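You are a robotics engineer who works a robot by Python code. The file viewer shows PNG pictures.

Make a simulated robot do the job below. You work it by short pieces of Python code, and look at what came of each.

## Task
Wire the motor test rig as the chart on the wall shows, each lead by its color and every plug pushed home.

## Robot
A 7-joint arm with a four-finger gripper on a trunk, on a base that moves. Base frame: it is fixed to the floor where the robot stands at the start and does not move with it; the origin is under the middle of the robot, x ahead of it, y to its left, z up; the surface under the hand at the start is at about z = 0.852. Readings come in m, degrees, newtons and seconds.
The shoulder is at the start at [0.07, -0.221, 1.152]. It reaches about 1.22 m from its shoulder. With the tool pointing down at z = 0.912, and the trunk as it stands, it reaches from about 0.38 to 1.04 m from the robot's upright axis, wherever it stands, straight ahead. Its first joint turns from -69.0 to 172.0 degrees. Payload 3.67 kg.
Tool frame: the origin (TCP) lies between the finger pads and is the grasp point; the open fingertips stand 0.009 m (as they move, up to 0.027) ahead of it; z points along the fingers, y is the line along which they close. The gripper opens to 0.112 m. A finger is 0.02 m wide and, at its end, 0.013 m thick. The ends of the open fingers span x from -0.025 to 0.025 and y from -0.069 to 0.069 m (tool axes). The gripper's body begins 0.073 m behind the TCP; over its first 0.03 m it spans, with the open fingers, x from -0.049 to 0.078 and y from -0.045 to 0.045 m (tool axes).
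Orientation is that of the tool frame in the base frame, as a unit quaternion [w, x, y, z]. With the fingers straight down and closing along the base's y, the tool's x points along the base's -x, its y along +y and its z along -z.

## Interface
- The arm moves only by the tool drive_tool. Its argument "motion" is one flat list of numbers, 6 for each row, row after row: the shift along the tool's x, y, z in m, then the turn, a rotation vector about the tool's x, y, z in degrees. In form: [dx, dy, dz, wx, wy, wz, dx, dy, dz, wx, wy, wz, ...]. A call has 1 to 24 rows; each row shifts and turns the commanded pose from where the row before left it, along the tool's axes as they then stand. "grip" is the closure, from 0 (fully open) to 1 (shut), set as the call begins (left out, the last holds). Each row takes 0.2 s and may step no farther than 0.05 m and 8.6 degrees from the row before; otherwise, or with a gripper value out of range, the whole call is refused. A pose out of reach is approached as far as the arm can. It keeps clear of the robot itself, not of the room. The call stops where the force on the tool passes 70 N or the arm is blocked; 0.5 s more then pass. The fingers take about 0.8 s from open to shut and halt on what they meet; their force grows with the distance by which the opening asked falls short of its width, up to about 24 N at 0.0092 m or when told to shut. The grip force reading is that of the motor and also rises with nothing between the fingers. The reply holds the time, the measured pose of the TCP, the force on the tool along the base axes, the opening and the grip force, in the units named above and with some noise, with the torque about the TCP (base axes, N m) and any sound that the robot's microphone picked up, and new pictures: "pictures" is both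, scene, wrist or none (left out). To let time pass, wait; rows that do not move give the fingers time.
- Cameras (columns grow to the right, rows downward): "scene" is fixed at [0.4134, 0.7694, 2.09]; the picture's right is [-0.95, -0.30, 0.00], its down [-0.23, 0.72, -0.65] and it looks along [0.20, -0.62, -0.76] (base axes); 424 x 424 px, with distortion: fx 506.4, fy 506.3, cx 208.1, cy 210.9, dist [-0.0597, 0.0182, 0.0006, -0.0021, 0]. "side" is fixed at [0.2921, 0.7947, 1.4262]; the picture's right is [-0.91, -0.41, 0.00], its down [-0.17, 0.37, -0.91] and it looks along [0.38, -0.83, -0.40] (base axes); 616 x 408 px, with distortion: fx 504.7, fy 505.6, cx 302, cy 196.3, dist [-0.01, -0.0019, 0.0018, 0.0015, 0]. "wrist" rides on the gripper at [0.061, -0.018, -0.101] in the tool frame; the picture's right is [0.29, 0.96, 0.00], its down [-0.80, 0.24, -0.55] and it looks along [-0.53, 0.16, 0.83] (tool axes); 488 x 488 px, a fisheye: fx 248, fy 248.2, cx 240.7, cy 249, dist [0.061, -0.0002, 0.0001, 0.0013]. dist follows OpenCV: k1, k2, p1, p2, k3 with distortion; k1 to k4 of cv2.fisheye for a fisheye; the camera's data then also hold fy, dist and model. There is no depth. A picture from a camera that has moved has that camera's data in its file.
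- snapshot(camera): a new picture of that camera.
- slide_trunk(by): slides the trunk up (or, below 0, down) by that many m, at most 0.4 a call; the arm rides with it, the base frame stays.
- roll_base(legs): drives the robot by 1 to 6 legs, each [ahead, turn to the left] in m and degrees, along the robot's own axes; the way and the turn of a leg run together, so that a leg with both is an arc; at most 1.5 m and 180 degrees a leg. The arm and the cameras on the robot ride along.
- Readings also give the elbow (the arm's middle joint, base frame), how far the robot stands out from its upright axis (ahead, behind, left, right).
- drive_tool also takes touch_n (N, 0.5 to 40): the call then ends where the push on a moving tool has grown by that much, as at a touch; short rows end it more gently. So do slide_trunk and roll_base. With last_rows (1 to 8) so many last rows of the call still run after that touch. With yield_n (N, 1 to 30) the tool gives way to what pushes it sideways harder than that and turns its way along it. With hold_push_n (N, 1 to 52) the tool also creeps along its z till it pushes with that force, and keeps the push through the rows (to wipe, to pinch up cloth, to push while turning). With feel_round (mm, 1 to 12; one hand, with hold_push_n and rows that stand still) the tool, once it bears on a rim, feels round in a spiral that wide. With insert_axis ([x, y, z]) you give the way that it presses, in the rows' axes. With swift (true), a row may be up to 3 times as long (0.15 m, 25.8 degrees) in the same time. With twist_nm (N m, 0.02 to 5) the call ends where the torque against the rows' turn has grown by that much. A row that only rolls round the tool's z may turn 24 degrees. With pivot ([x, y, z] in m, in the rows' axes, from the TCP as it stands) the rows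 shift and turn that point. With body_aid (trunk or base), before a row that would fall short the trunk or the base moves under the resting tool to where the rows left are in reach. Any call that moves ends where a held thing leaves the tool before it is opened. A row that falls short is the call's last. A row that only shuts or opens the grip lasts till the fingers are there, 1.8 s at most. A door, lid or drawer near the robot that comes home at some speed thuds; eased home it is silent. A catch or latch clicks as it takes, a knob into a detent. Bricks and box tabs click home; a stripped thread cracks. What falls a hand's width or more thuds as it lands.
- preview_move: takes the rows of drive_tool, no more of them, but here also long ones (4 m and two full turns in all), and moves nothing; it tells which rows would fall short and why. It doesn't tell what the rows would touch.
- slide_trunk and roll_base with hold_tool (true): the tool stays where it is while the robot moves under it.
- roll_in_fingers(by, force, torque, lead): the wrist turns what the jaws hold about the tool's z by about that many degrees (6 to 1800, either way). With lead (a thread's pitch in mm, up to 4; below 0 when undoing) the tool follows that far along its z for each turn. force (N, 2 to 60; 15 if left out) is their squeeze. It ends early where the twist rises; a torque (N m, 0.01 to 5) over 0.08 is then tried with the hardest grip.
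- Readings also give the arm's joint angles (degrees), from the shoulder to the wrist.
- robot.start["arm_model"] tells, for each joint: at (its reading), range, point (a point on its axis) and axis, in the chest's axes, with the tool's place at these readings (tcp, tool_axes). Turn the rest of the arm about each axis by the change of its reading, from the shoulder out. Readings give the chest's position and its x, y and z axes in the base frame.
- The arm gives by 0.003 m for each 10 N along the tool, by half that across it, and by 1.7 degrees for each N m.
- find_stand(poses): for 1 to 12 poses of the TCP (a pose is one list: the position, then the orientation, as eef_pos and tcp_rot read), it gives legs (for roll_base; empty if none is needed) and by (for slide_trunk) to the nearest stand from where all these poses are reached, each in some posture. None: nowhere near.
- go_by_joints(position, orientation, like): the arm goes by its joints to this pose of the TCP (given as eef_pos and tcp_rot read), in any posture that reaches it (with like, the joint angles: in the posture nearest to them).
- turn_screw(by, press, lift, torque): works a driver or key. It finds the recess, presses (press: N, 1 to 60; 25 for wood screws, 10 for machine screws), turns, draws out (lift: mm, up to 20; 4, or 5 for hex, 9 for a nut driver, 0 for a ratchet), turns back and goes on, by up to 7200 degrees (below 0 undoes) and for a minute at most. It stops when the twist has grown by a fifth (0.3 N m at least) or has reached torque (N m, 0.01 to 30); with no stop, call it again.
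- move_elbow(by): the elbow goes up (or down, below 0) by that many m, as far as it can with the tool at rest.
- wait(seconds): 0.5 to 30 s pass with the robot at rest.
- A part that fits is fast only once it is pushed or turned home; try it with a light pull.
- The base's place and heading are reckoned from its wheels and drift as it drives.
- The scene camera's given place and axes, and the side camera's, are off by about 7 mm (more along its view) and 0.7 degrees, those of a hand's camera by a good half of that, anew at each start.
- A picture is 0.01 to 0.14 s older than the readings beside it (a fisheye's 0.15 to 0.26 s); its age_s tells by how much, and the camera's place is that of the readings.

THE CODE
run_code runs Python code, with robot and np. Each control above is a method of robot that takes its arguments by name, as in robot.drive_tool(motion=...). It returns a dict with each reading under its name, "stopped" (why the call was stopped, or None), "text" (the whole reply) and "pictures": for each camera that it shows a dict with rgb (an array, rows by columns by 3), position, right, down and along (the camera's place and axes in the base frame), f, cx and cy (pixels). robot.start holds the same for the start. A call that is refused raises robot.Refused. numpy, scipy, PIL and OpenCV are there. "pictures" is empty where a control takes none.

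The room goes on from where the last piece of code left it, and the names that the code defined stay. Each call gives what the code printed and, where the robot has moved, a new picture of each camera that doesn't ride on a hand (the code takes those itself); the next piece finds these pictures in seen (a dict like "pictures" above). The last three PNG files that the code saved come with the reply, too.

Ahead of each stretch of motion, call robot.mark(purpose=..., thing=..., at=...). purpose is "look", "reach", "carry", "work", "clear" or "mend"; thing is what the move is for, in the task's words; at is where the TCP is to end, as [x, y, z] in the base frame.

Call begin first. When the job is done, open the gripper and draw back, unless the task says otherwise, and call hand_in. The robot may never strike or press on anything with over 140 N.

Request:
begin()

```text
The code runs in /workdir/runs/start0.
time_s: 0.0
eef_pos: [0.6799, -0.1949, 1.2241]
tcp_rot: [0.0, 0.0, 1.0, 0.0]
ft_force: [-0.8, 0.8, -0.1]
wrist_torque: [0.01, -0.03, -0.02]
finger_gap: 0.1122
grasp_force: 0.1
joint angles: [164.5, 2.6, 5.2, 103.5, -4.5, -61.4, 6.5]
elbow: [0.2422, -0.2402, 1.6434]
trunk travel left (down, up): [-0.6, 0.24]
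robot x, y, heading: [-0.0013, -0.0021, 0.1]
stands out: [0.736, 0.28, 0.3, 0.304]
chest position: [-0.0004, 0.0, 1.1517]
chest axes: [[1.0, 0.0, -0.0001], [0.0, 1.0, 0.0003], [0.0001, -0.0003, 1.0]]
at 0 s; pictures: scene, side
```

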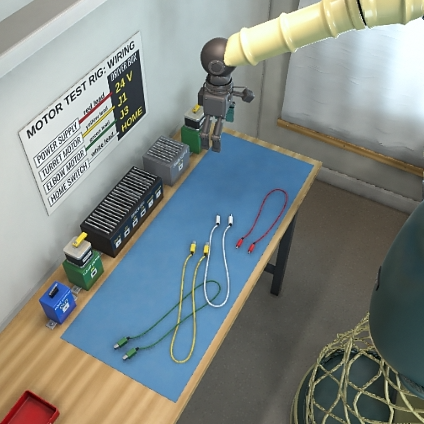

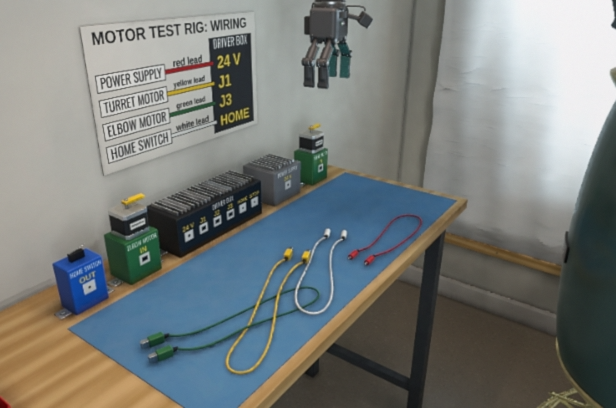

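```python
from PIL import Image
import cv2, json
print({k:(v if k not in('pictures','text') else None) for k,v in robot.start.items()})
def save(p,name,scale=2,crop=None):
    im=p['rgb'] if isinstance(p,dict) else p
    if crop: im=im[crop[1]:crop[3],crop[0]:crop[2]]
    im=cv2.resize(np.ascontiguousarray(im),None,fx=scale,fy=scale,interpolation=cv2.INTER_CUBIC)
    Image.fromarray(im).save(name)
P=robot.start['pictures']
for k,v in P.items(): print(k,{a:b for a,b in v.items() if a!='rgb'})
save(P['scene'],'scene.png',3); save(P['side'],'side.png',2.5)
r=robot.snapshot(camera='wrist')
w=r['pictures']['wrist']; print({a:b for a,b in w.items() if a!='rgb'})
save(w,'w.png',2)
```

```text
{'stopped': None, 'text': None, 'time_s': 0.0, 'eef_pos': [0.6799, -0.1949, 1.2241], 'tcp_rot': [0.0, 0.0, 1.0, 0.0], 'ft_force': [-0.8, 0.8, -0.1], 'wrist_torque': [0.01, -0.03, -0.02], 'finger_gap': 0.1122, 'grasp_force': 0.1, 'joint angles': [164.5, 2.6, 5.2, 103.5, -4.5, -61.4, 6.5], 'elbow': [0.2422, -0.2402, 1.6434], 'trunk travel left (down, up)': [-0.6, 0.24], 'robot x, y, heading': [-0.0013, -0.0021, 0.1], 'stands out': [0.736, 0.28, 0.3, 0.304], 'chest position': [-0.0004, 0.0, 1.1517], 'chest axes': [[1.0, 0.0, -0.0001], [0.0, 1.0, 0.0003], [0.0001, -0.0003, 1.0]], 'pictures': None, 'arm_model': {'at': [164.55, 2.64, 5.21, 103.46, -4.46, -61.44, 6.47], 'range': [[-66.0, 170.0], [-23.0, 147.0], [-147.0, 147.0], [2.0, 144.0], [-164.0, 164.0], [-115.0, 115.0], [-172.0, 172.0]], 'point': [[0.0698, -0.1358, 0.0001], [0.0698, -0.2212, 0.0002], [0.1113, -0.2283, 0.1504], [0.2433, -0.2416, 0.4913], [0.395, -0.2273, 0.4499], [0.6799, -0.195, 0.2938], [0.6799, -0.195, 0.2388]], 'axis': [[0.0, -1.0, 0.0003], [0.9639, -0.0001, -0.2663], [0.2661, -0.0457, 0.9629], [-0.0754, 0.9948, 0.0681],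 [0.8727, 0.0989, -0.4781], [0.1127, -0.9936, 0.0002], [0.0, -0.0002, -1.0]], 'slides': [False, False, False, False, False, False, False], 'tcp': [0.6799, -0.1951, 0.0723], 'tool_axes': [[-1.0, -0.0001, 0.0], [-0.0001, 1.0, -0.0002], [0.0, -0.0002, -1.0]]}}
scene {'position': array([0.4134, 0.7694, 2.09  ]), 'right': array([-0.9526, -0.3042,  0.    ]), 'down': array([-0.2313,  0.7245, -0.6493]), 'along': array([ 0.1975, -0.6185, -0.7605]), 'f': 506.4, 'cx': 208.1, 'cy': 210.9, 'fy': 506.3, 'dist': array([-0.0597,  0.0182,  0.0006, -0.0021,  0.    ]), 'model': 'radial', 'age_s': 0.116}
wrist {'position': array([ 0.6205, -0.2133,  1.3249]), 'right': array([-0.288 ,  0.9577, -0.    ]), 'down': array([0.798 , 0.2399, 0.5529]), 'along': array([ 0.5294,  0.1591, -0.8333]), 'f': 248.0, 'cx': 240.7, 'cy': 249.0, 'fy': 248.2, 'dist': array([ 0.061 , -0.0002,  0.0001,  0.0013]), 'model': 'fisheye', 'age_s': 0.214}
side {'position': array([0.2921, 0.7947, 1.4262]), 'right': array([-0.9109, -0.4125,  0.    ]), 'down': array([-0.1669,  0.3686, -0.9145]), 'along': array([ 0.3773, -0.833 , -0.4046]), 'f': 504.7, 'cx': 302.0, 'cy': 196.3, 'fy': 505.6, 'dist': array([-0.01  , -0.0019,  0.0018,  0.0015,  0.    ]), 'model': 'radial', 'age_s': 0.111}
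{'position': array([ 0.6205, -0.2133,  1.3249]), 'right': array([-0.288 ,  0.9577, -0.    ]), 'down': array([0.798 , 0.2399, 0.5529]), 'along': array([ 0.5294,  0.1591, -0.8333]), 'f': 248.0, 'cx': 240.7, 'cy': 249.0, 'fy': 248.2, 'dist': array([ 0.061 , -0.0002,  0.0001,  0.0013]), 'model': 'fisheye', 'age_s': 0.214}
at 0 s; pictures: scene.png, side.png, w.png
```

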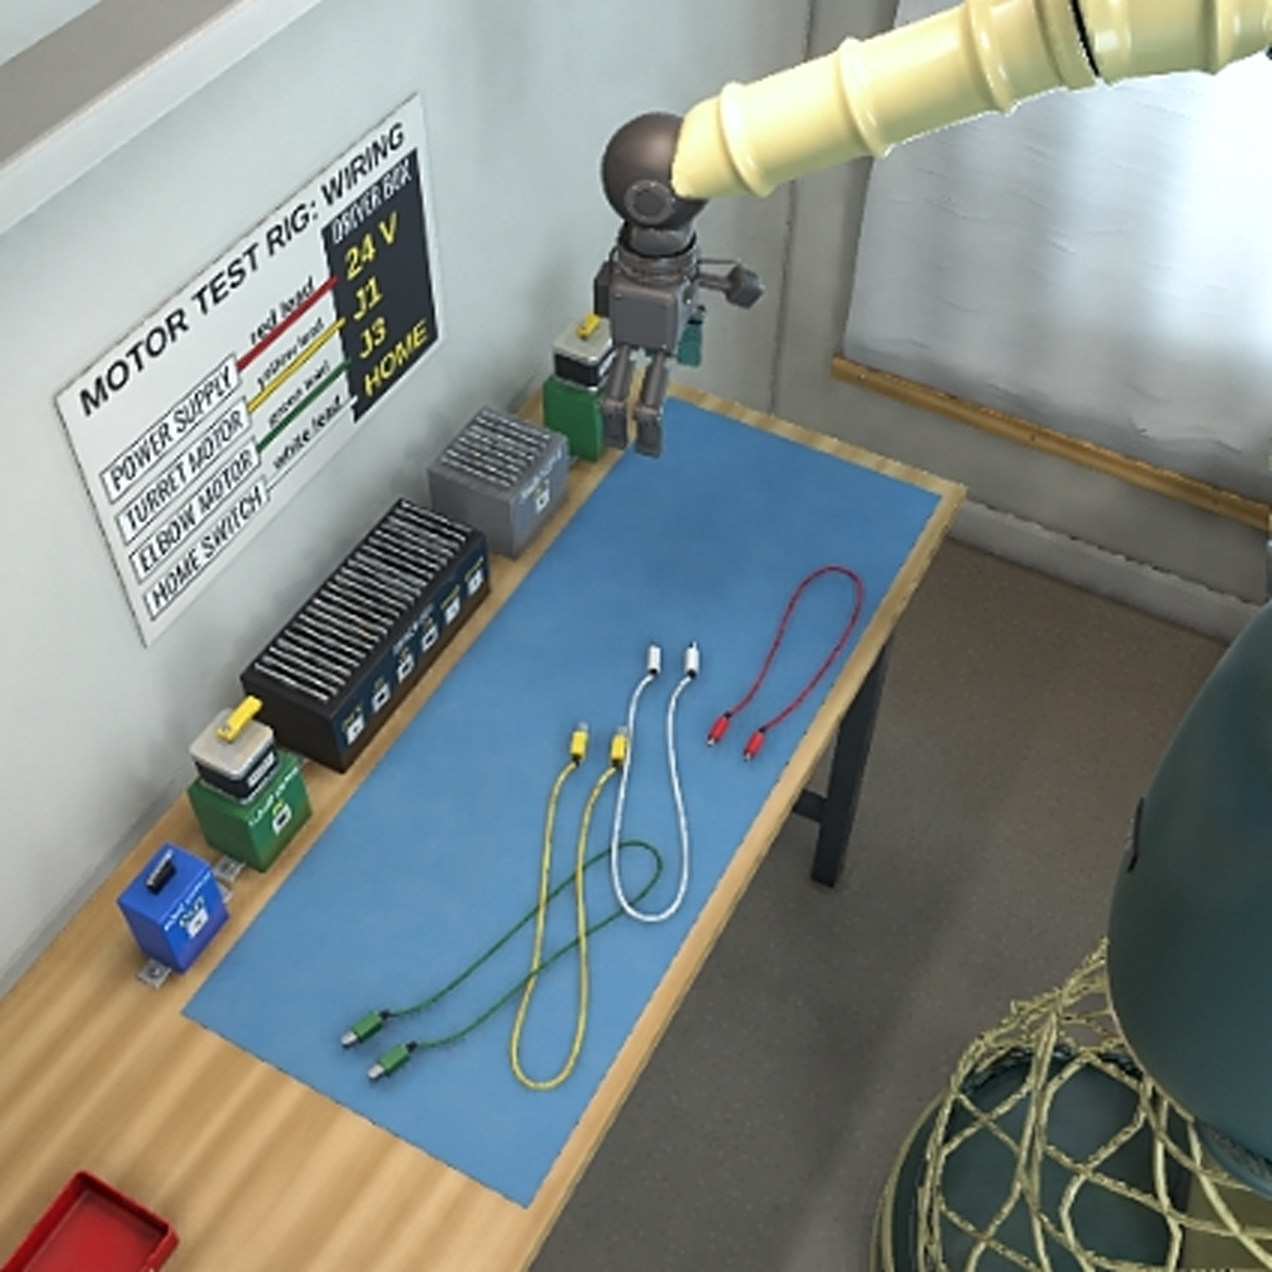

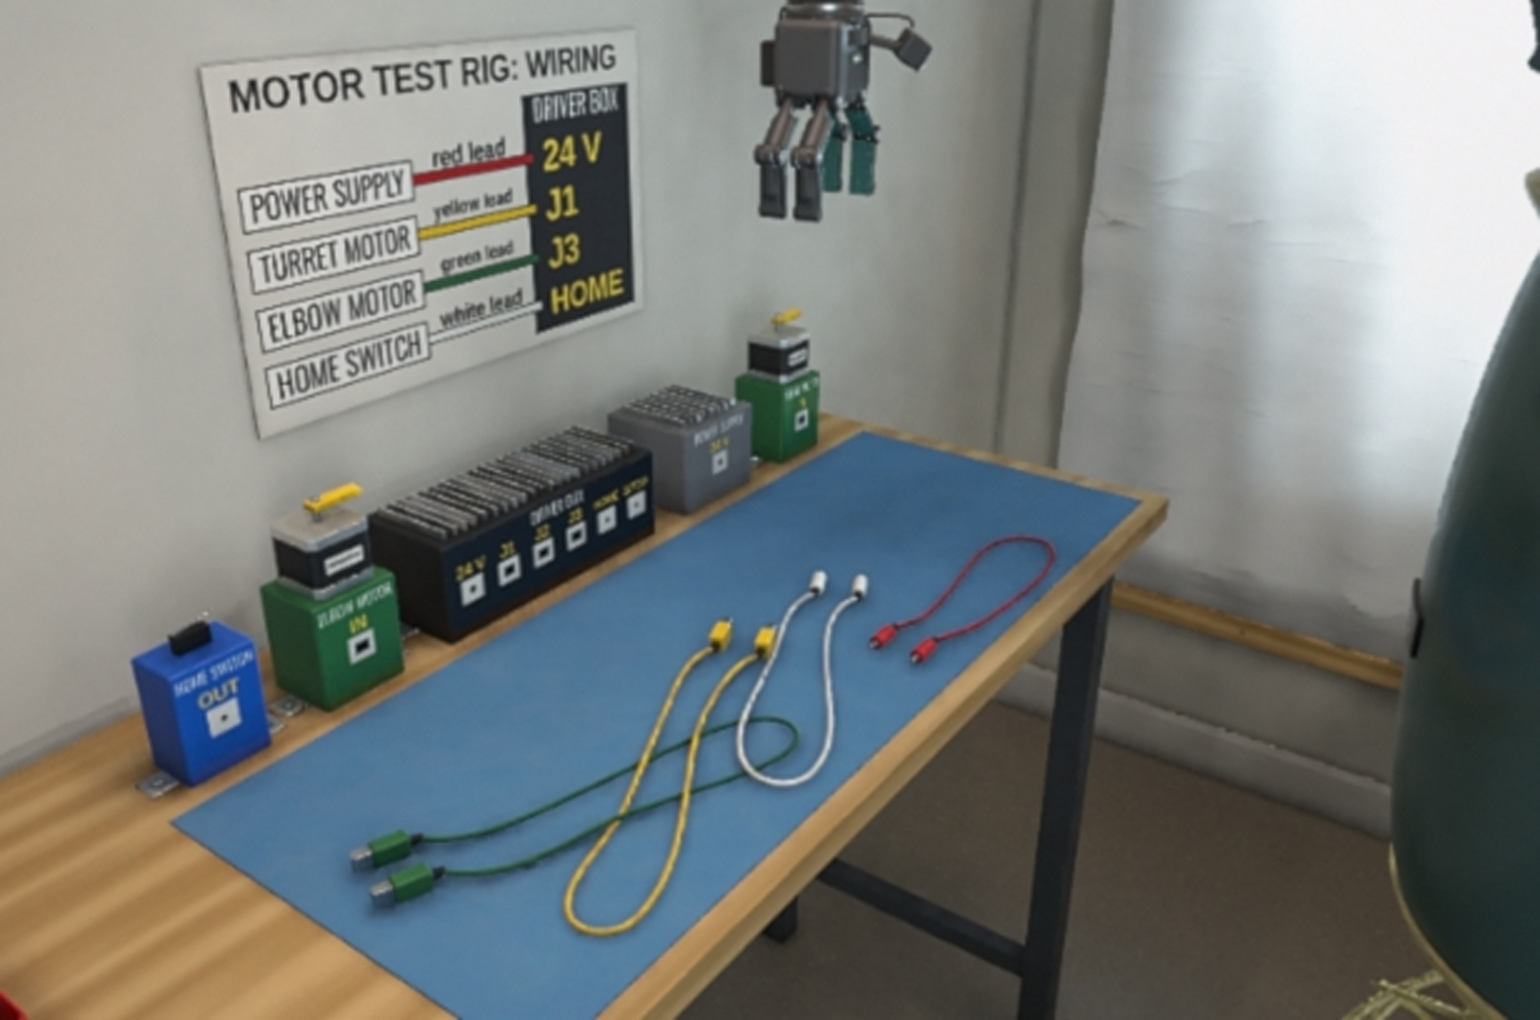

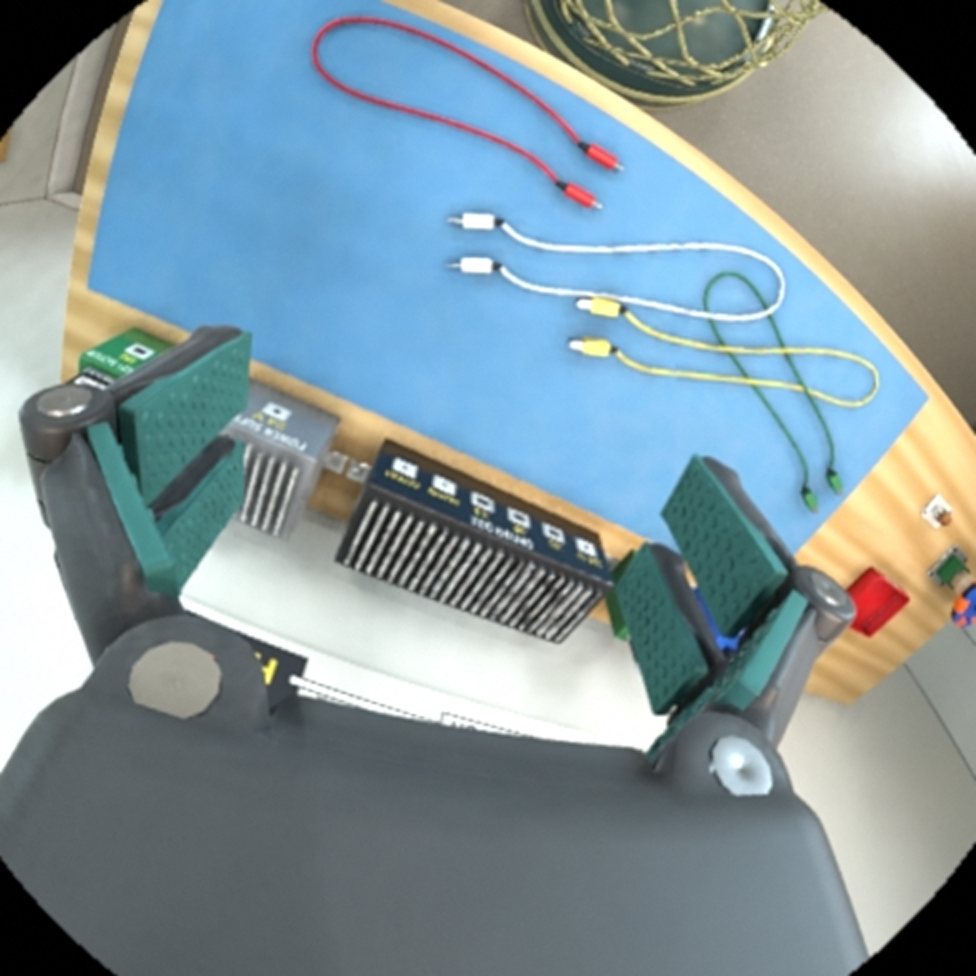

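```python
from scipy.spatial.transform import Rotation as Rot
from scipy.optimize import least_squares
def snap(cam,n=4):
    ps=[robot.snapshot(camera=cam)['pictures'][cam] for _ in range(n)]
    p=dict(ps[-1]); p['rgb']=np.clip(np.mean([q['rgb'].astype(float) for q in ps],0)+.5,0,255).astype(np.uint8)
    for k in('position','right','down','along'): p[k]=np.mean([q[k] for q in ps],0)
    return p
def Km(p): return np.array([[p['f'],0,p['cx']],[0,p['fy'],p['cy']],[0,0,1.]])
def Rc(p):
    M=np.stack([p['right'],p['down'],p['along']],1); U,S,V=np.linalg.svd(M); return U@V
def ray(p,uv):
    uv=np.array(uv,float).reshape(-1,1,2)
    if p['model']=='fisheye': n=cv2.fisheye.undistortPoints(uv,Km(p),np.array(p['dist'],float))
    else: n=cv2.undistortPoints(uv,Km(p),np.array(p['dist'],float))
    n=n.reshape(-1,2); d=np.c_[n,np.ones(len(n))]@Rc(p).T
    return d/np.linalg.norm(d,axis=1,keepdims=True)
def proj(p,X):
    X=np.array(X,float).reshape(-1,3); c=(X-p['position'])@Rc(p)
    if p['model']=='fisheye':
        r=np.hypot(c[:,0],c[:,1]); th=np.arctan2(r,c[:,2]); k=p['dist']
        td=th*(1+k[0]*th**2+k[1]*th**4+k[2]*th**6+k[3]*th**8); s=td/np.maximum(r,1e-9)
        return np.c_[p['f']*c[:,0]*s+p['cx'],p['fy']*c[:,1]*s+p['cy']]
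    u,_=cv2.projectPoints(c,np.zeros(3),np.zeros(3),Km(p),np.array(p['dist'],float)); return u.reshape(-1,2)
def onz(p,uv,z):
    d=ray(p,uv); return p['position']+d*((z-p['position'][2])/d[:,2:3])
def tri(obs):
    A=np.zeros((3,3));b=np.zeros(3)
    for p,uv in obs:
        d=ray(p,uv)[0];M=np.eye(3)-np.outer(d,d);A+=M;b+=M@p['position']
    X=np.linalg.solve(A,b); return X,[np.round(proj(p,X)[0]-uv,1) for p,uv in obs]
def zoom(p,crop,scale,name,step=10,pts=None):
    x0,y0,x1,y1=crop; im=p['rgb'][y0:y1,x0:x1]
    im=cv2.resize(np.ascontiguousarray(im),None,fx=scale,fy=scale,interpolation=cv2.INTER_CUBIC)
    for x in range((x0//step+1)*step,x1,step):
        X=int((x-x0+.5)*scale); cv2.line(im,(X,0),(X,8),(255,0,255),1); cv2.putText(im,str(x),(X-12,20),0,.38,(255,0,255),1)
    for y in range((y0//step+1)*step,y1,step):
        Y=int((y-y0+.5)*scale); cv2.line(im,(0,Y),(8,Y),(255,0,255),1); cv2.putText(im,str(y),(10,Y+4),0,.38,(255,0,255),1)
    if pts is not None:
        for u,v in pts: cv2.drawMarker(im,(int((u-x0+.5)*scale),int((v-y0+.5)*scale)),(255,0,255),cv2.MARKER_CROSS,8,1)
    if name: Image.fromarray(im).save(name)
    return im
np.set_printoptions(precision=4,suppress=True,linewidth=160)
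S0=snap('scene',8);D0=snap('side',8);W0=snap('wrist',8)
zoom(D0,(40,110,340,330),5,'a.png');zoom(S0,(30,100,220,340),5,'b.png');zoom(W0,(30,150,330,330),5,'c.png')
```

```text
at 0 s; pictures: a.png, b.png, c.png
```

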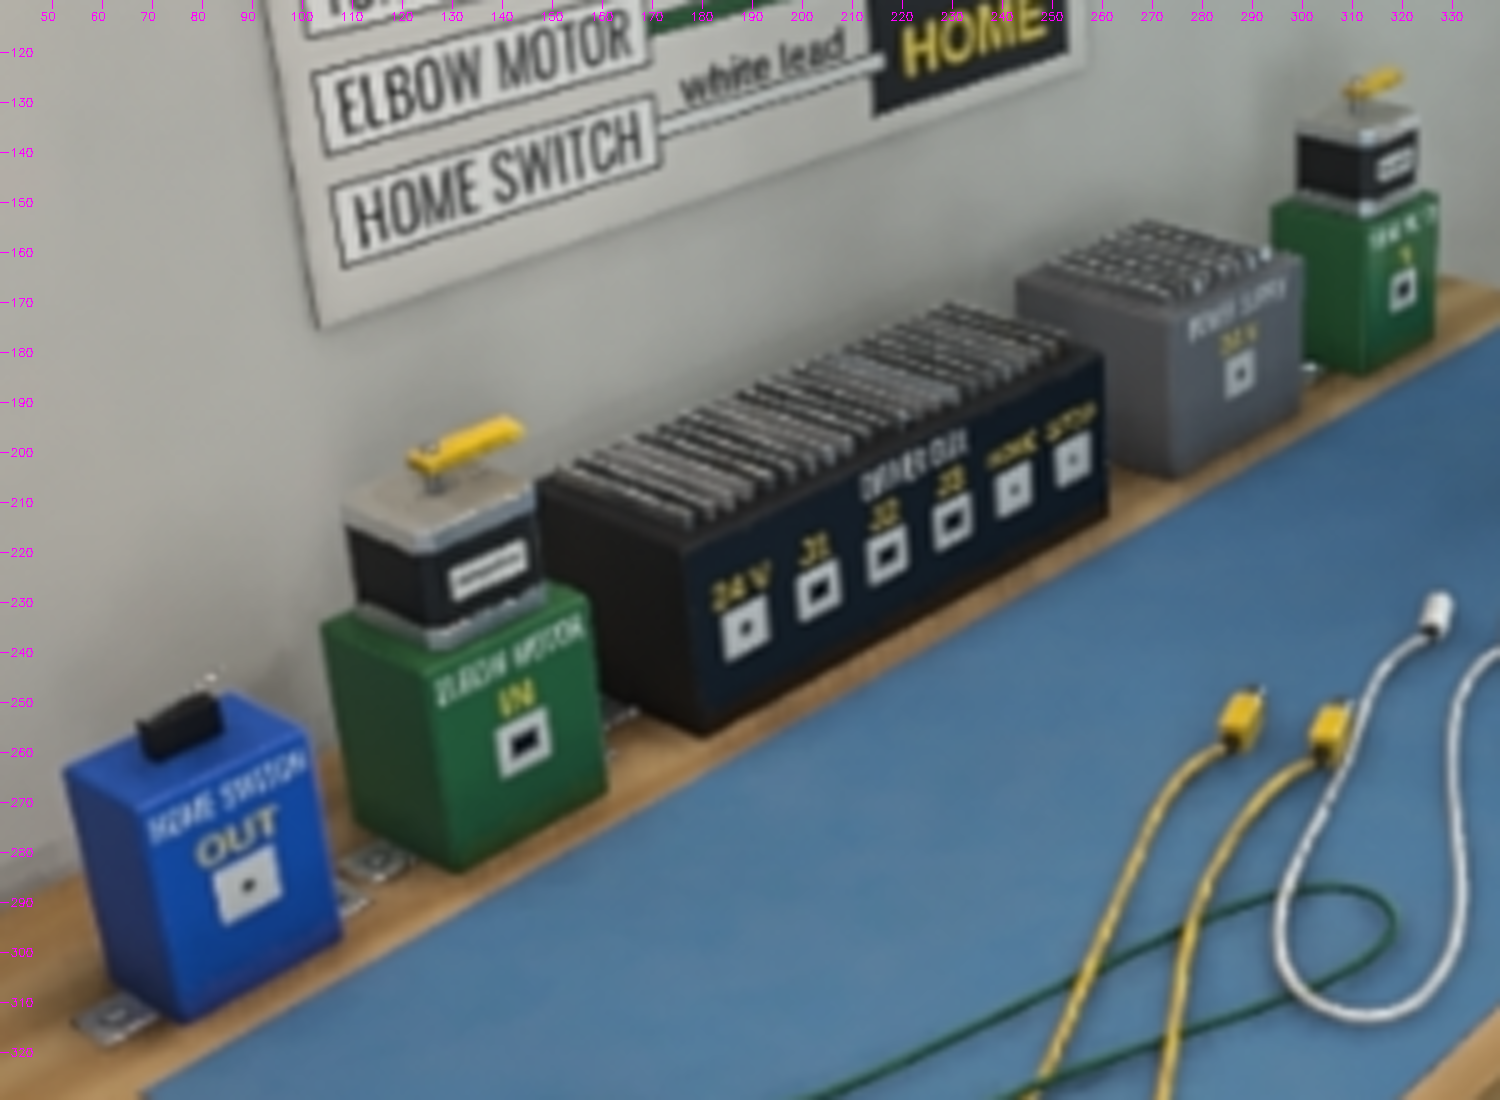

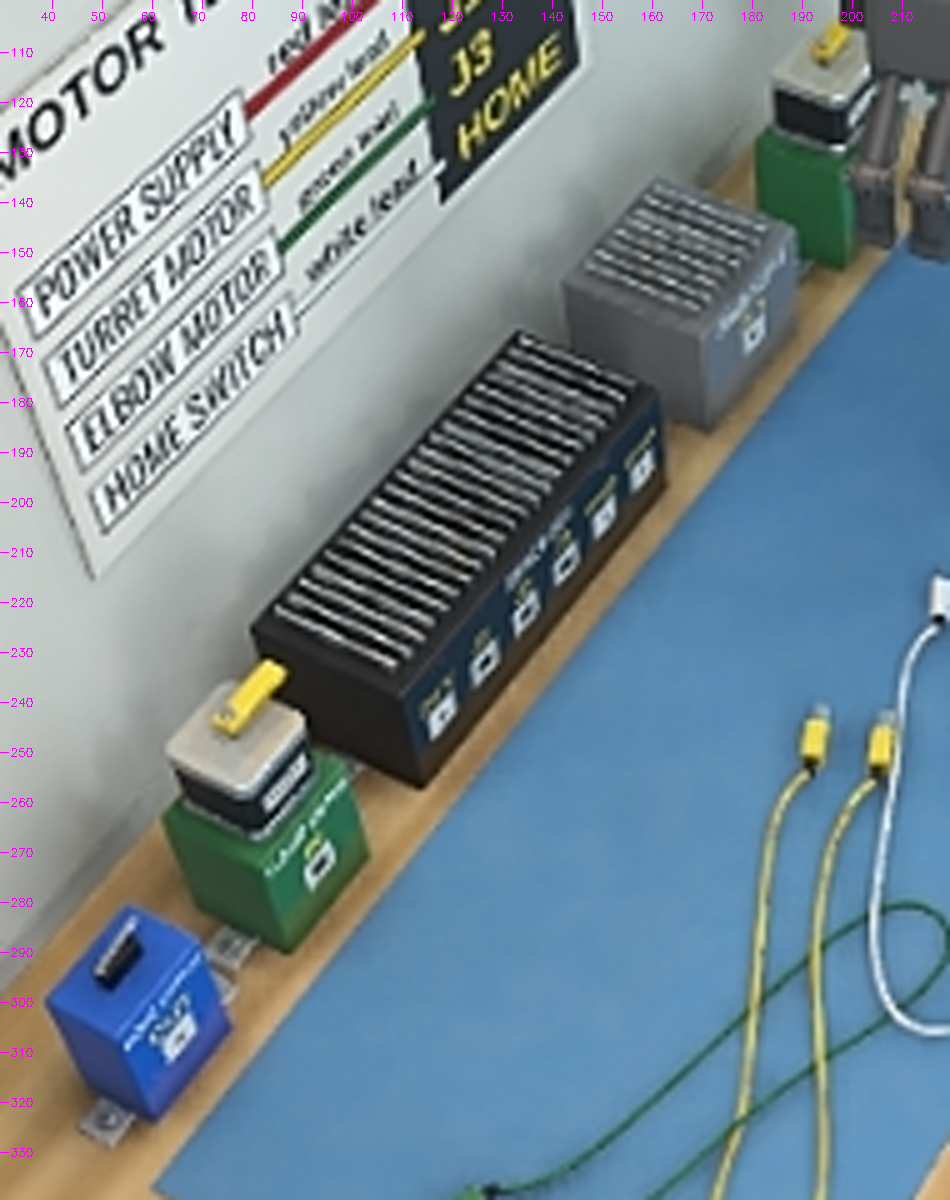

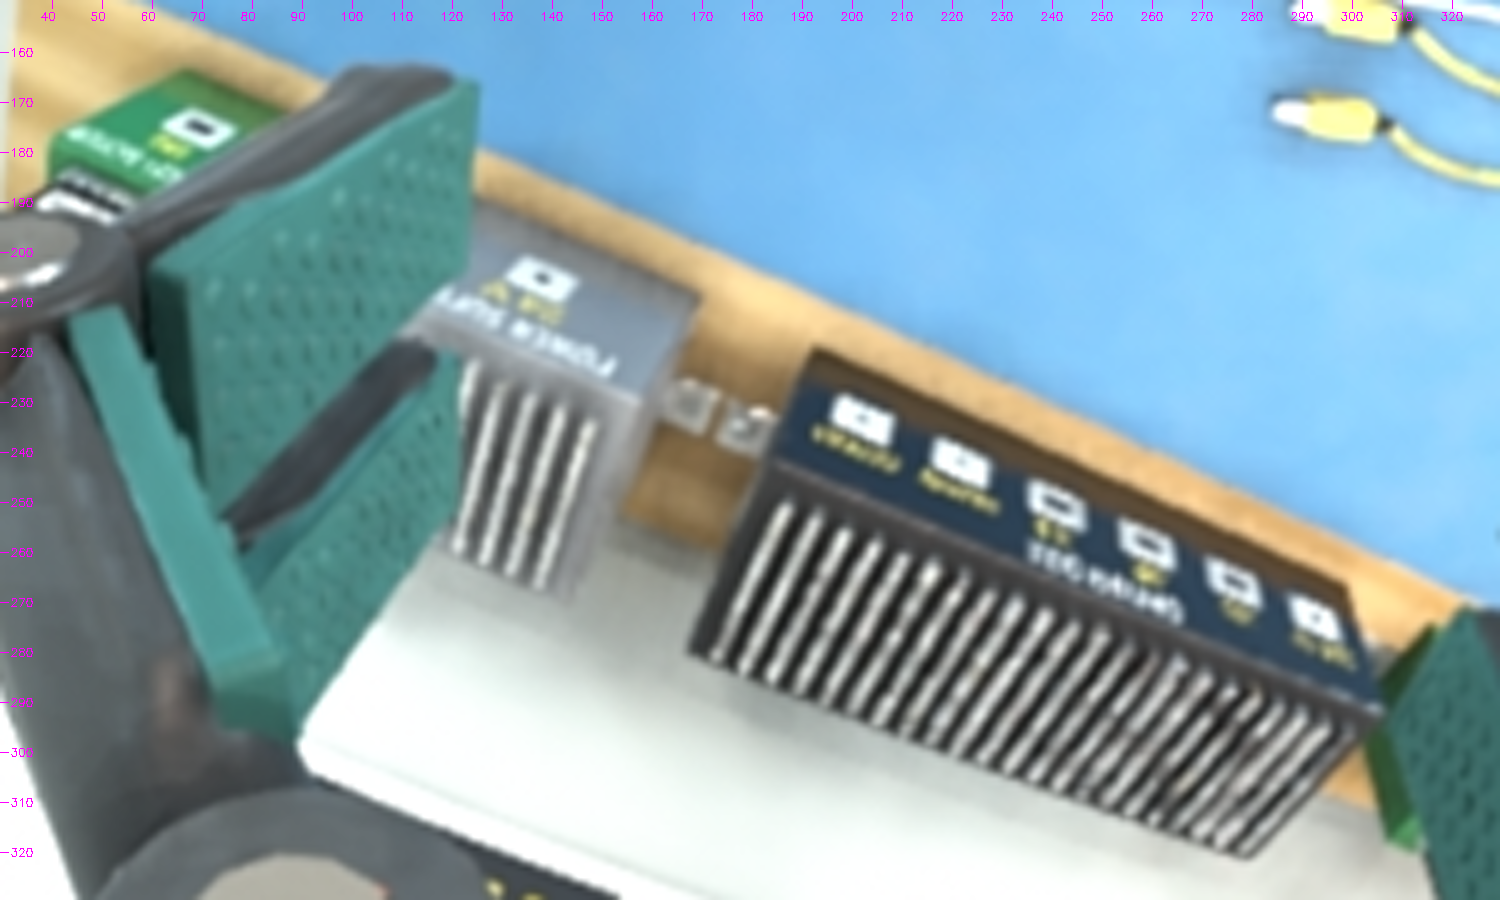

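```python
sock_px={'home_sw':dict(D=(89.2,286.6),S=(65.6,307.3)),
'elbow':dict(D=(144.4,258.1),S=(93.6,272.4)),
'24V':dict(D=(188.8,235.2),S=(118,242.7),W=(292.5,273.3)),
'J1':dict(D=(203.2,227.8),S=(126.5,232.4),W=(276.2,266.2)),
'J2':dict(D=(217,220.7),S=(134.7,222.1),W=(259,258.6)),
'J3':dict(D=(230.1,213.9),S=(142.7,212.3),W=(240.8,250.5)),
'HOME':dict(D=(242.4,207.5),S=(150.3,202.8),W=(221.7,242.1)),
'ESTOP':dict(D=(254.2,201.3),S=(157.9,193.4),W=(202.1,233.4)),
'psu':dict(D=(287.5,184.4),S=(180.5,166),W=(138,205.3)),
'turret':dict(D=(320.2,167.4),W=(69.6,175.1))}
C={'D':D0,'S':S0,'W':W0}
for k,v in sock_px.items(): print(k,*tri([(C[c],np.array(u)) for c,u in v.items()]))
zoom(D0,(130,210,430,390),5,'a.png');zoom(S0,(100,180,300,370),6,'b.png');zoom(W0,(210,60,450,270),6,'c.png')
```

```text
home_sw [0.9871 0.2336 0.8878] [array([-0.4,  0.1]), array([ 0.2, -0.1])]
elbow [0.9649 0.1064 0.8857] [array([-0.8,  0.2]), array([ 0.5, -0.3])]
24V [ 0.9301 -0.0007  0.8957] [array([-0.9, -0.2]), array([2.3, 1.5]), array([-1.4,  2.5])]
J1 [ 0.9219 -0.0441  0.8953] [array([-0.9, -0.2]), array([2.3, 1.5]), array([-1.4,  2.6])]
J2 [ 0.9135 -0.0877  0.8954] [array([-1. , -0.3]), array([2.4, 1.6]), array([-1.6,  2.7])]
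J3 [ 0.9049 -0.1313  0.8954] [array([-1.1, -0.2]), array([2.5, 1.6]), array([-1.7,  2.9])]
HOME [ 0.8968 -0.175   0.8952] [array([-1.2, -0.2]), array([2.6, 1.7]), array([-1.8,  3.1])]
ESTOP [ 0.8879 -0.2186  0.8958] [array([-1.2, -0.2]), array([2.6, 1.8]), array([-1.9,  3.2])]
psu [ 0.8616 -0.3577  0.8945] [array([-1.2, -0.3]), array([2.5, 1.9]), array([-2.2,  3.2])]
turret [ 0.8218 -0.5074  0.8982] [array([0.2, 0.1]), array([0. , 0.4])]
at 0 s; pictures: a.png, b.png, c.png
```

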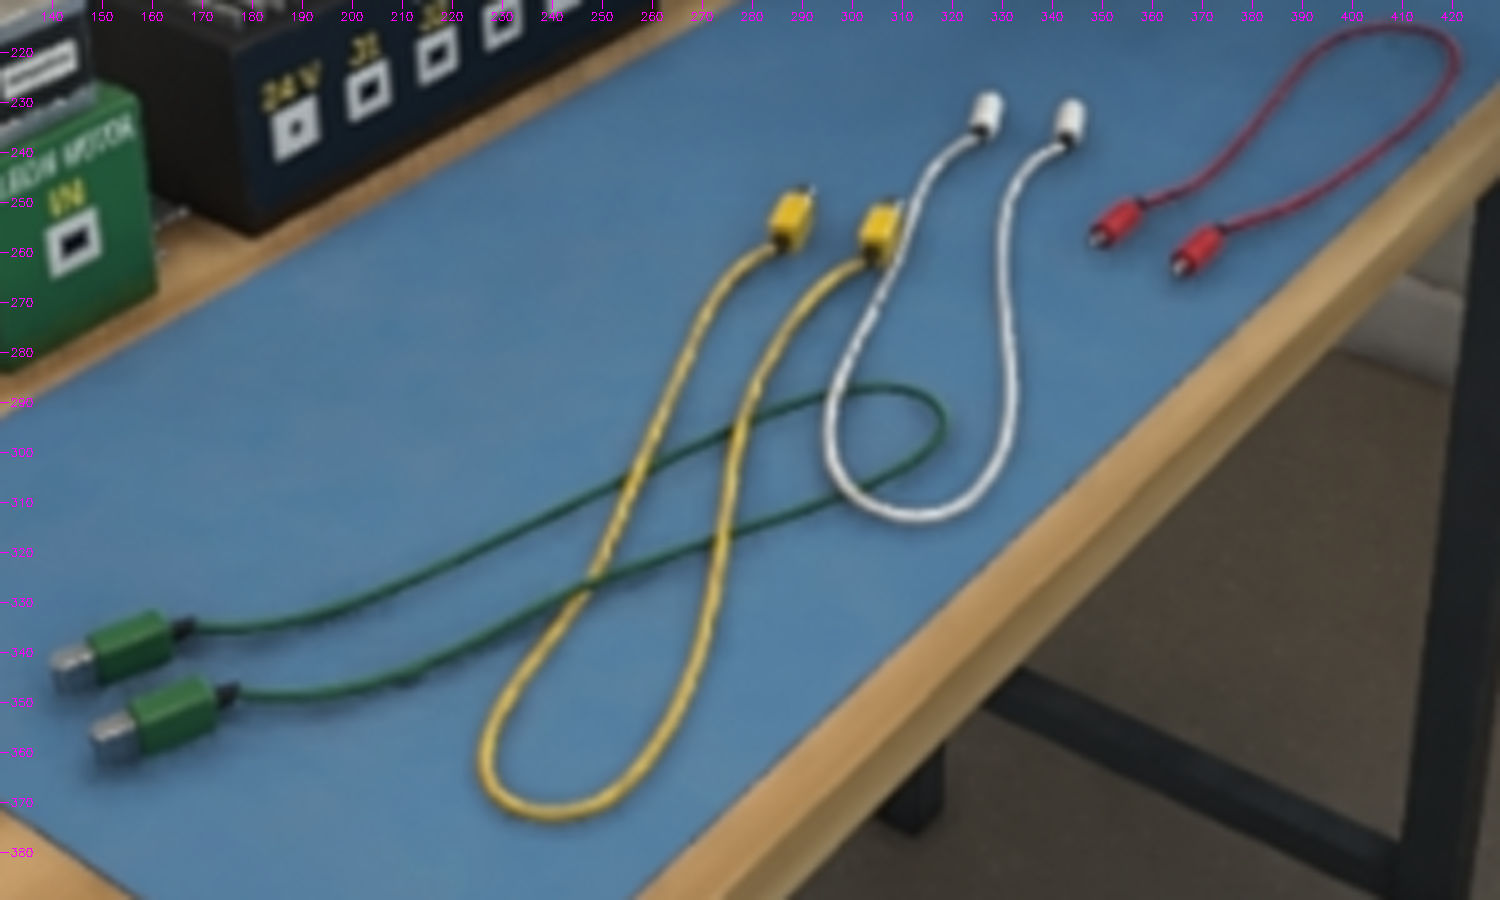

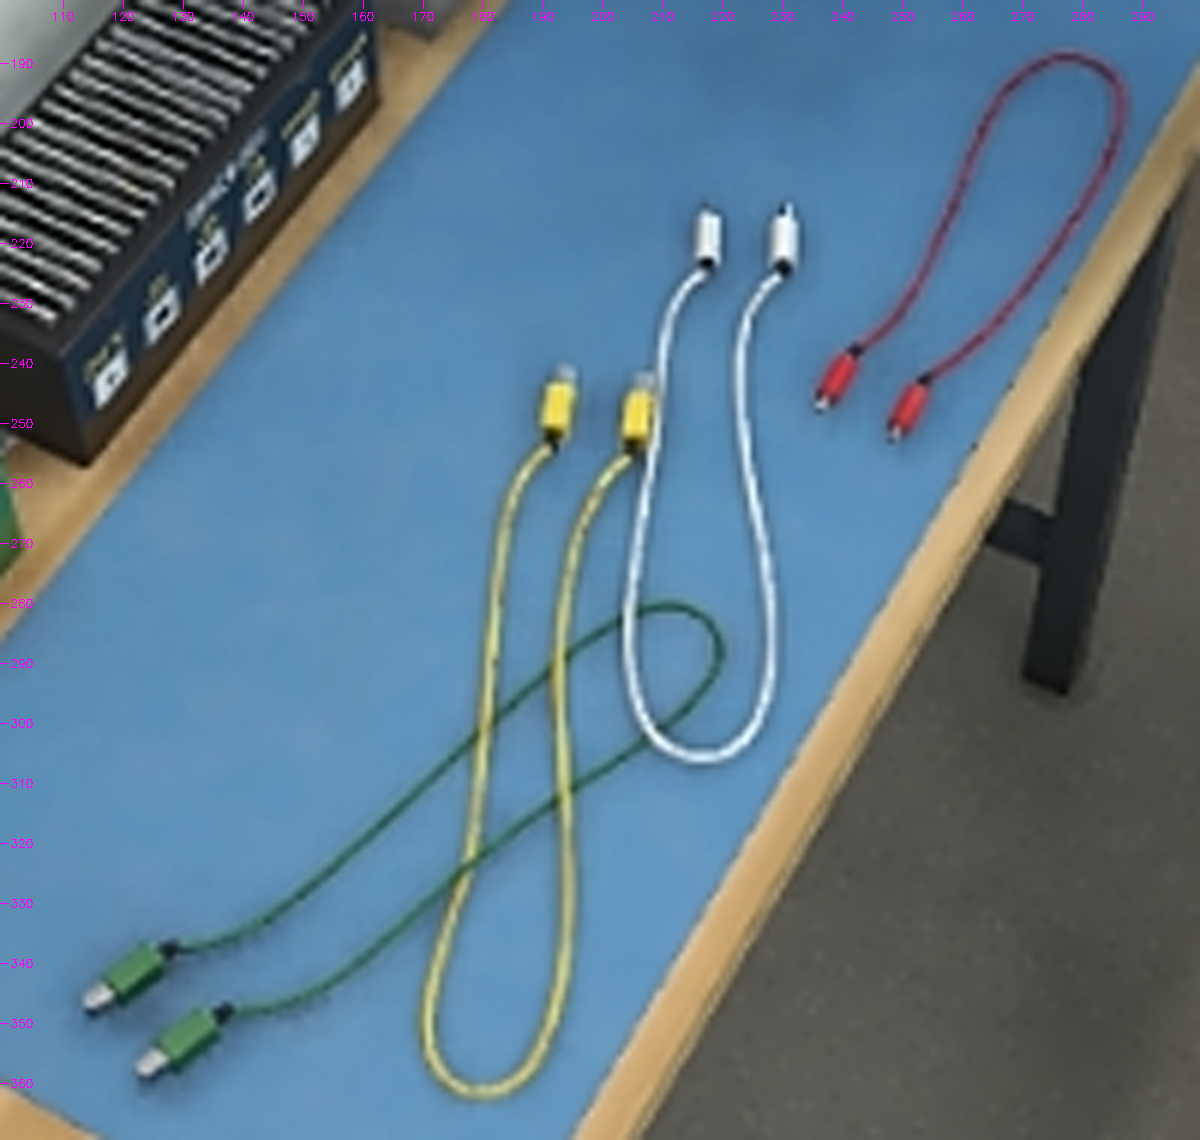

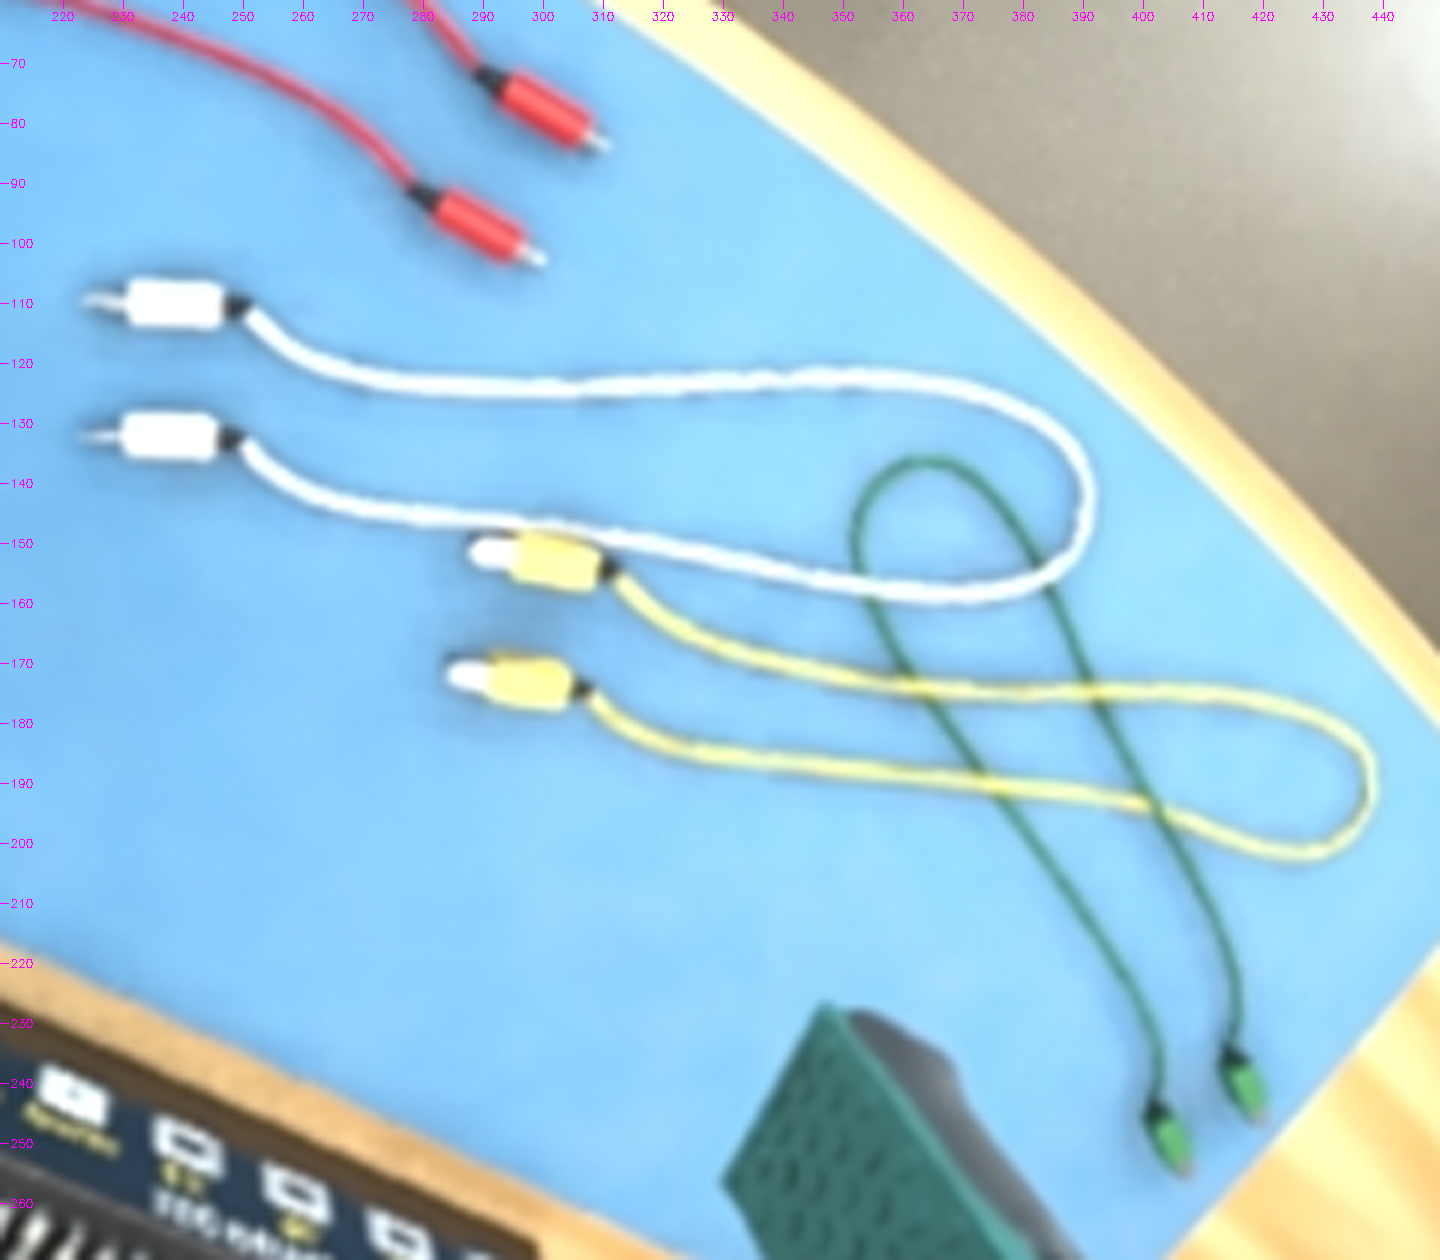

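```python
plug_px={
'R1_back':dict(D=(357.6,250.3),S=(241.6,237.8),W=(280.2,92.3)),
'R1_tip':dict(D=(348.3,257.6),S=(236,247.5),W=(300.5,103)),
'R2_back':dict(D=(374,255.4),S=(253.3,242.8),W=(290.8,72.6)),
'R2_tip':dict(D=(364.7,263.3),S=(248.2,252.5),W=(311,84)),
'W1_back':dict(D=(326,235.4),S=(217.2,223.4),W=(247.9,132.7)),
'W1_tip':dict(S=(217.6,213.6),W=(222.6,132.2)),
'W2_back':dict(D=(343,237.1),S=(230,224.1),W=(248.7,110.7)),
'W2_tip':dict(S=(230.6,213.6),W=(223.2,109.5)),
'Y1_back':dict(D=(286.4,257.9),S=(191.7,253),W=(306.4,174.2)),
'Y1_tip':dict(S=(193.9,241),W=(284,172)),
'Y2_back':dict(D=(304.2,259.9),S=(205,254.6),W=(310.8,154.3)),
'Y2_tip':dict(S=(206.8,242.4),W=(287.7,151.5)),
'G1_back':dict(D=(166.2,335.3),S=(127.8,337.6),W=(402.2,244.6)),
'G1_tip':dict(D=(141.8,344),S=(114.2,346.8),W=(407.2,255.2)),
'G2_back':dict(D=(175,348.3),S=(136.7,348.2),W=(415.2,235.3)),
'G2_tip':dict(D=(149.8,357.6),S=(122.8,357.6),W=(419.6,246)),
}
def adj(p,d):
    q=dict(p); R=Rc(p)@Rot.from_rotvec(d[3:]).as_matrix(); q['position']=p['position']+Rc(p)@d[:3]
    q['right'],q['down'],q['along']=R.T; return q
allpx={**sock_px,**plug_px}; names=list(allpx)
X0=np.array([tri([(C[c],np.array(u)) for c,u in allpx[k].items()])[0] for k in names])
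def res(x):
    cs={c:adj(C[c],x[6*i:6*i+6]) for i,c in enumerate('DSW')}; X=x[18:].reshape(-1,3); r=[]
    for k,Xk in zip(names,X):
        for c,u in allpx[k].items(): r+=list((proj(cs[c],Xk)[0]-u)/(0.8 if 'tip' in k else .4))
        if k in plug_px: r.append((Xk[2]-0.860)/0.002)
    for i,s in enumerate((1,1,.55)): r+=list(x[6*i:6*i+3]/(np.array([.004,.004,.007])*s))+list(x[6*i+3:6*i+6]/(np.radians(.45)*s))
    return np.array(r)
o=least_squares(res,np.r_[np.zeros(18),X0.ravel()],x_scale=0.001)
print(o.cost,o.x[:18].reshape(3,6)); XX=dict(zip(names,o.x[18:].reshape(-1,3)))
for k in names: print(k,XX[k])
CA={c:adj(C[c],o.x[6*i:6*i+6]) for i,c in enumerate('DSW')}; dC={c:o.x[6*i:6*i+6] for i,c in enumerate('DSW')}
def top(p,z=0.856,xr=(0.42,1.12),yr=(-0.65,0.45),res=0.0008,name=None,pts=None,step=0.05):
    xs=np.arange(xr[1],xr[0],-res); ys=np.arange(yr[1],yr[0],-res)
    G=np.stack(np.meshgrid(xs,ys,indexing='ij'),-1); X=np.c_[G.reshape(-1,2),np.full(G.shape[0]*G.shape[1],z)]
    uv=proj(p,X).reshape(G.shape).astype(np.float32)
    im=cv2.remap(p['rgb'],uv[...,0],uv[...,1],cv2.INTER_CUBIC)
    for x in np.arange(np.ceil(xr[0]/step)*step,xr[1],step):
        Y=int((xr[1]-x)/res); cv2.line(im,(0,Y),(10,Y),(255,0,255),1); cv2.putText(im,'%.2f'%x,(12,Y+4),0,.4,(255,0,255),1)
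    for y in np.arange(np.ceil(yr[0]/step)*step,yr[1],step):
        Xp=int((yr[1]-y)/res); cv2.line(im,(Xp,0),(Xp,10),(255,0,255),1); cv2.putText(im,'%.2f'%y,(Xp-16,22),0,.4,(255,0,255),1)
    if pts is not None:
        for q in pts: cv2.drawMarker(im,(int(round((yr[1]-q[1])/res)),int(round((xr[1]-q[0])/res))),(255,0,255),cv2.MARKER_CROSS,9,1)
    if name: Image.fromarray(im).save(name)
    return im
top(CA['S'],name='a.png',pts=XX.values());top(CA['D'],name='b.png',pts=XX.values());top(CA['W'],name='c.png',pts=XX.values())
```

```text
13.1289010906229 [[-0.0009  0.0023  0.0097  0.0004  0.002  -0.0064]
 [ 0.0019 -0.0006 -0.0071 -0.0052  0.0083 -0.0028]
 [ 0.0002  0.0003 -0.0001  0.0014 -0.003  -0.0017]]
home_sw [0.967  0.2424 0.896 ]
elbow [0.9455 0.1175 0.8941]
24V [ 0.9233 -0.0009  0.8934]
J1 [ 0.9152 -0.0442  0.8931]
J2 [ 0.9066 -0.0876  0.8933]
J3 [ 0.898  -0.131   0.8935]
HOME [ 0.8897 -0.1745  0.8935]
ESTOP [ 0.8808 -0.2178  0.8943]
psu [ 0.8543 -0.3558  0.8938]
turret [ 0.8232 -0.5123  0.8945]
R1_back [ 0.5848 -0.1541  0.8591]
R1_tip [ 0.5911 -0.1138  0.86  ]
R2_back [ 0.5455 -0.1479  0.8589]
R2_tip [ 0.5521 -0.1077  0.8595]
W1_back [ 0.6721 -0.1857  0.8603]
W1_tip [ 0.6839 -0.2291  0.8589]
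W2_back [ 0.6337 -0.196   0.8597]
W2_tip [ 0.644  -0.2394  0.8595]
Y1_back [ 0.7116 -0.0541  0.8606]
Y1_tip [ 0.7214 -0.0977  0.8603]
Y2_back [ 0.6724 -0.0613  0.8612]
Y2_tip [ 0.6819 -0.105   0.8601]
G1_back [0.7852 0.2575 0.8598]
G1_tip [0.8074 0.2931 0.8607]
G2_back [0.7507 0.2784 0.8605]
G2_tip [0.7733 0.3137 0.861 ]
at 0 s; pictures: a.png, b.png, c.png
```

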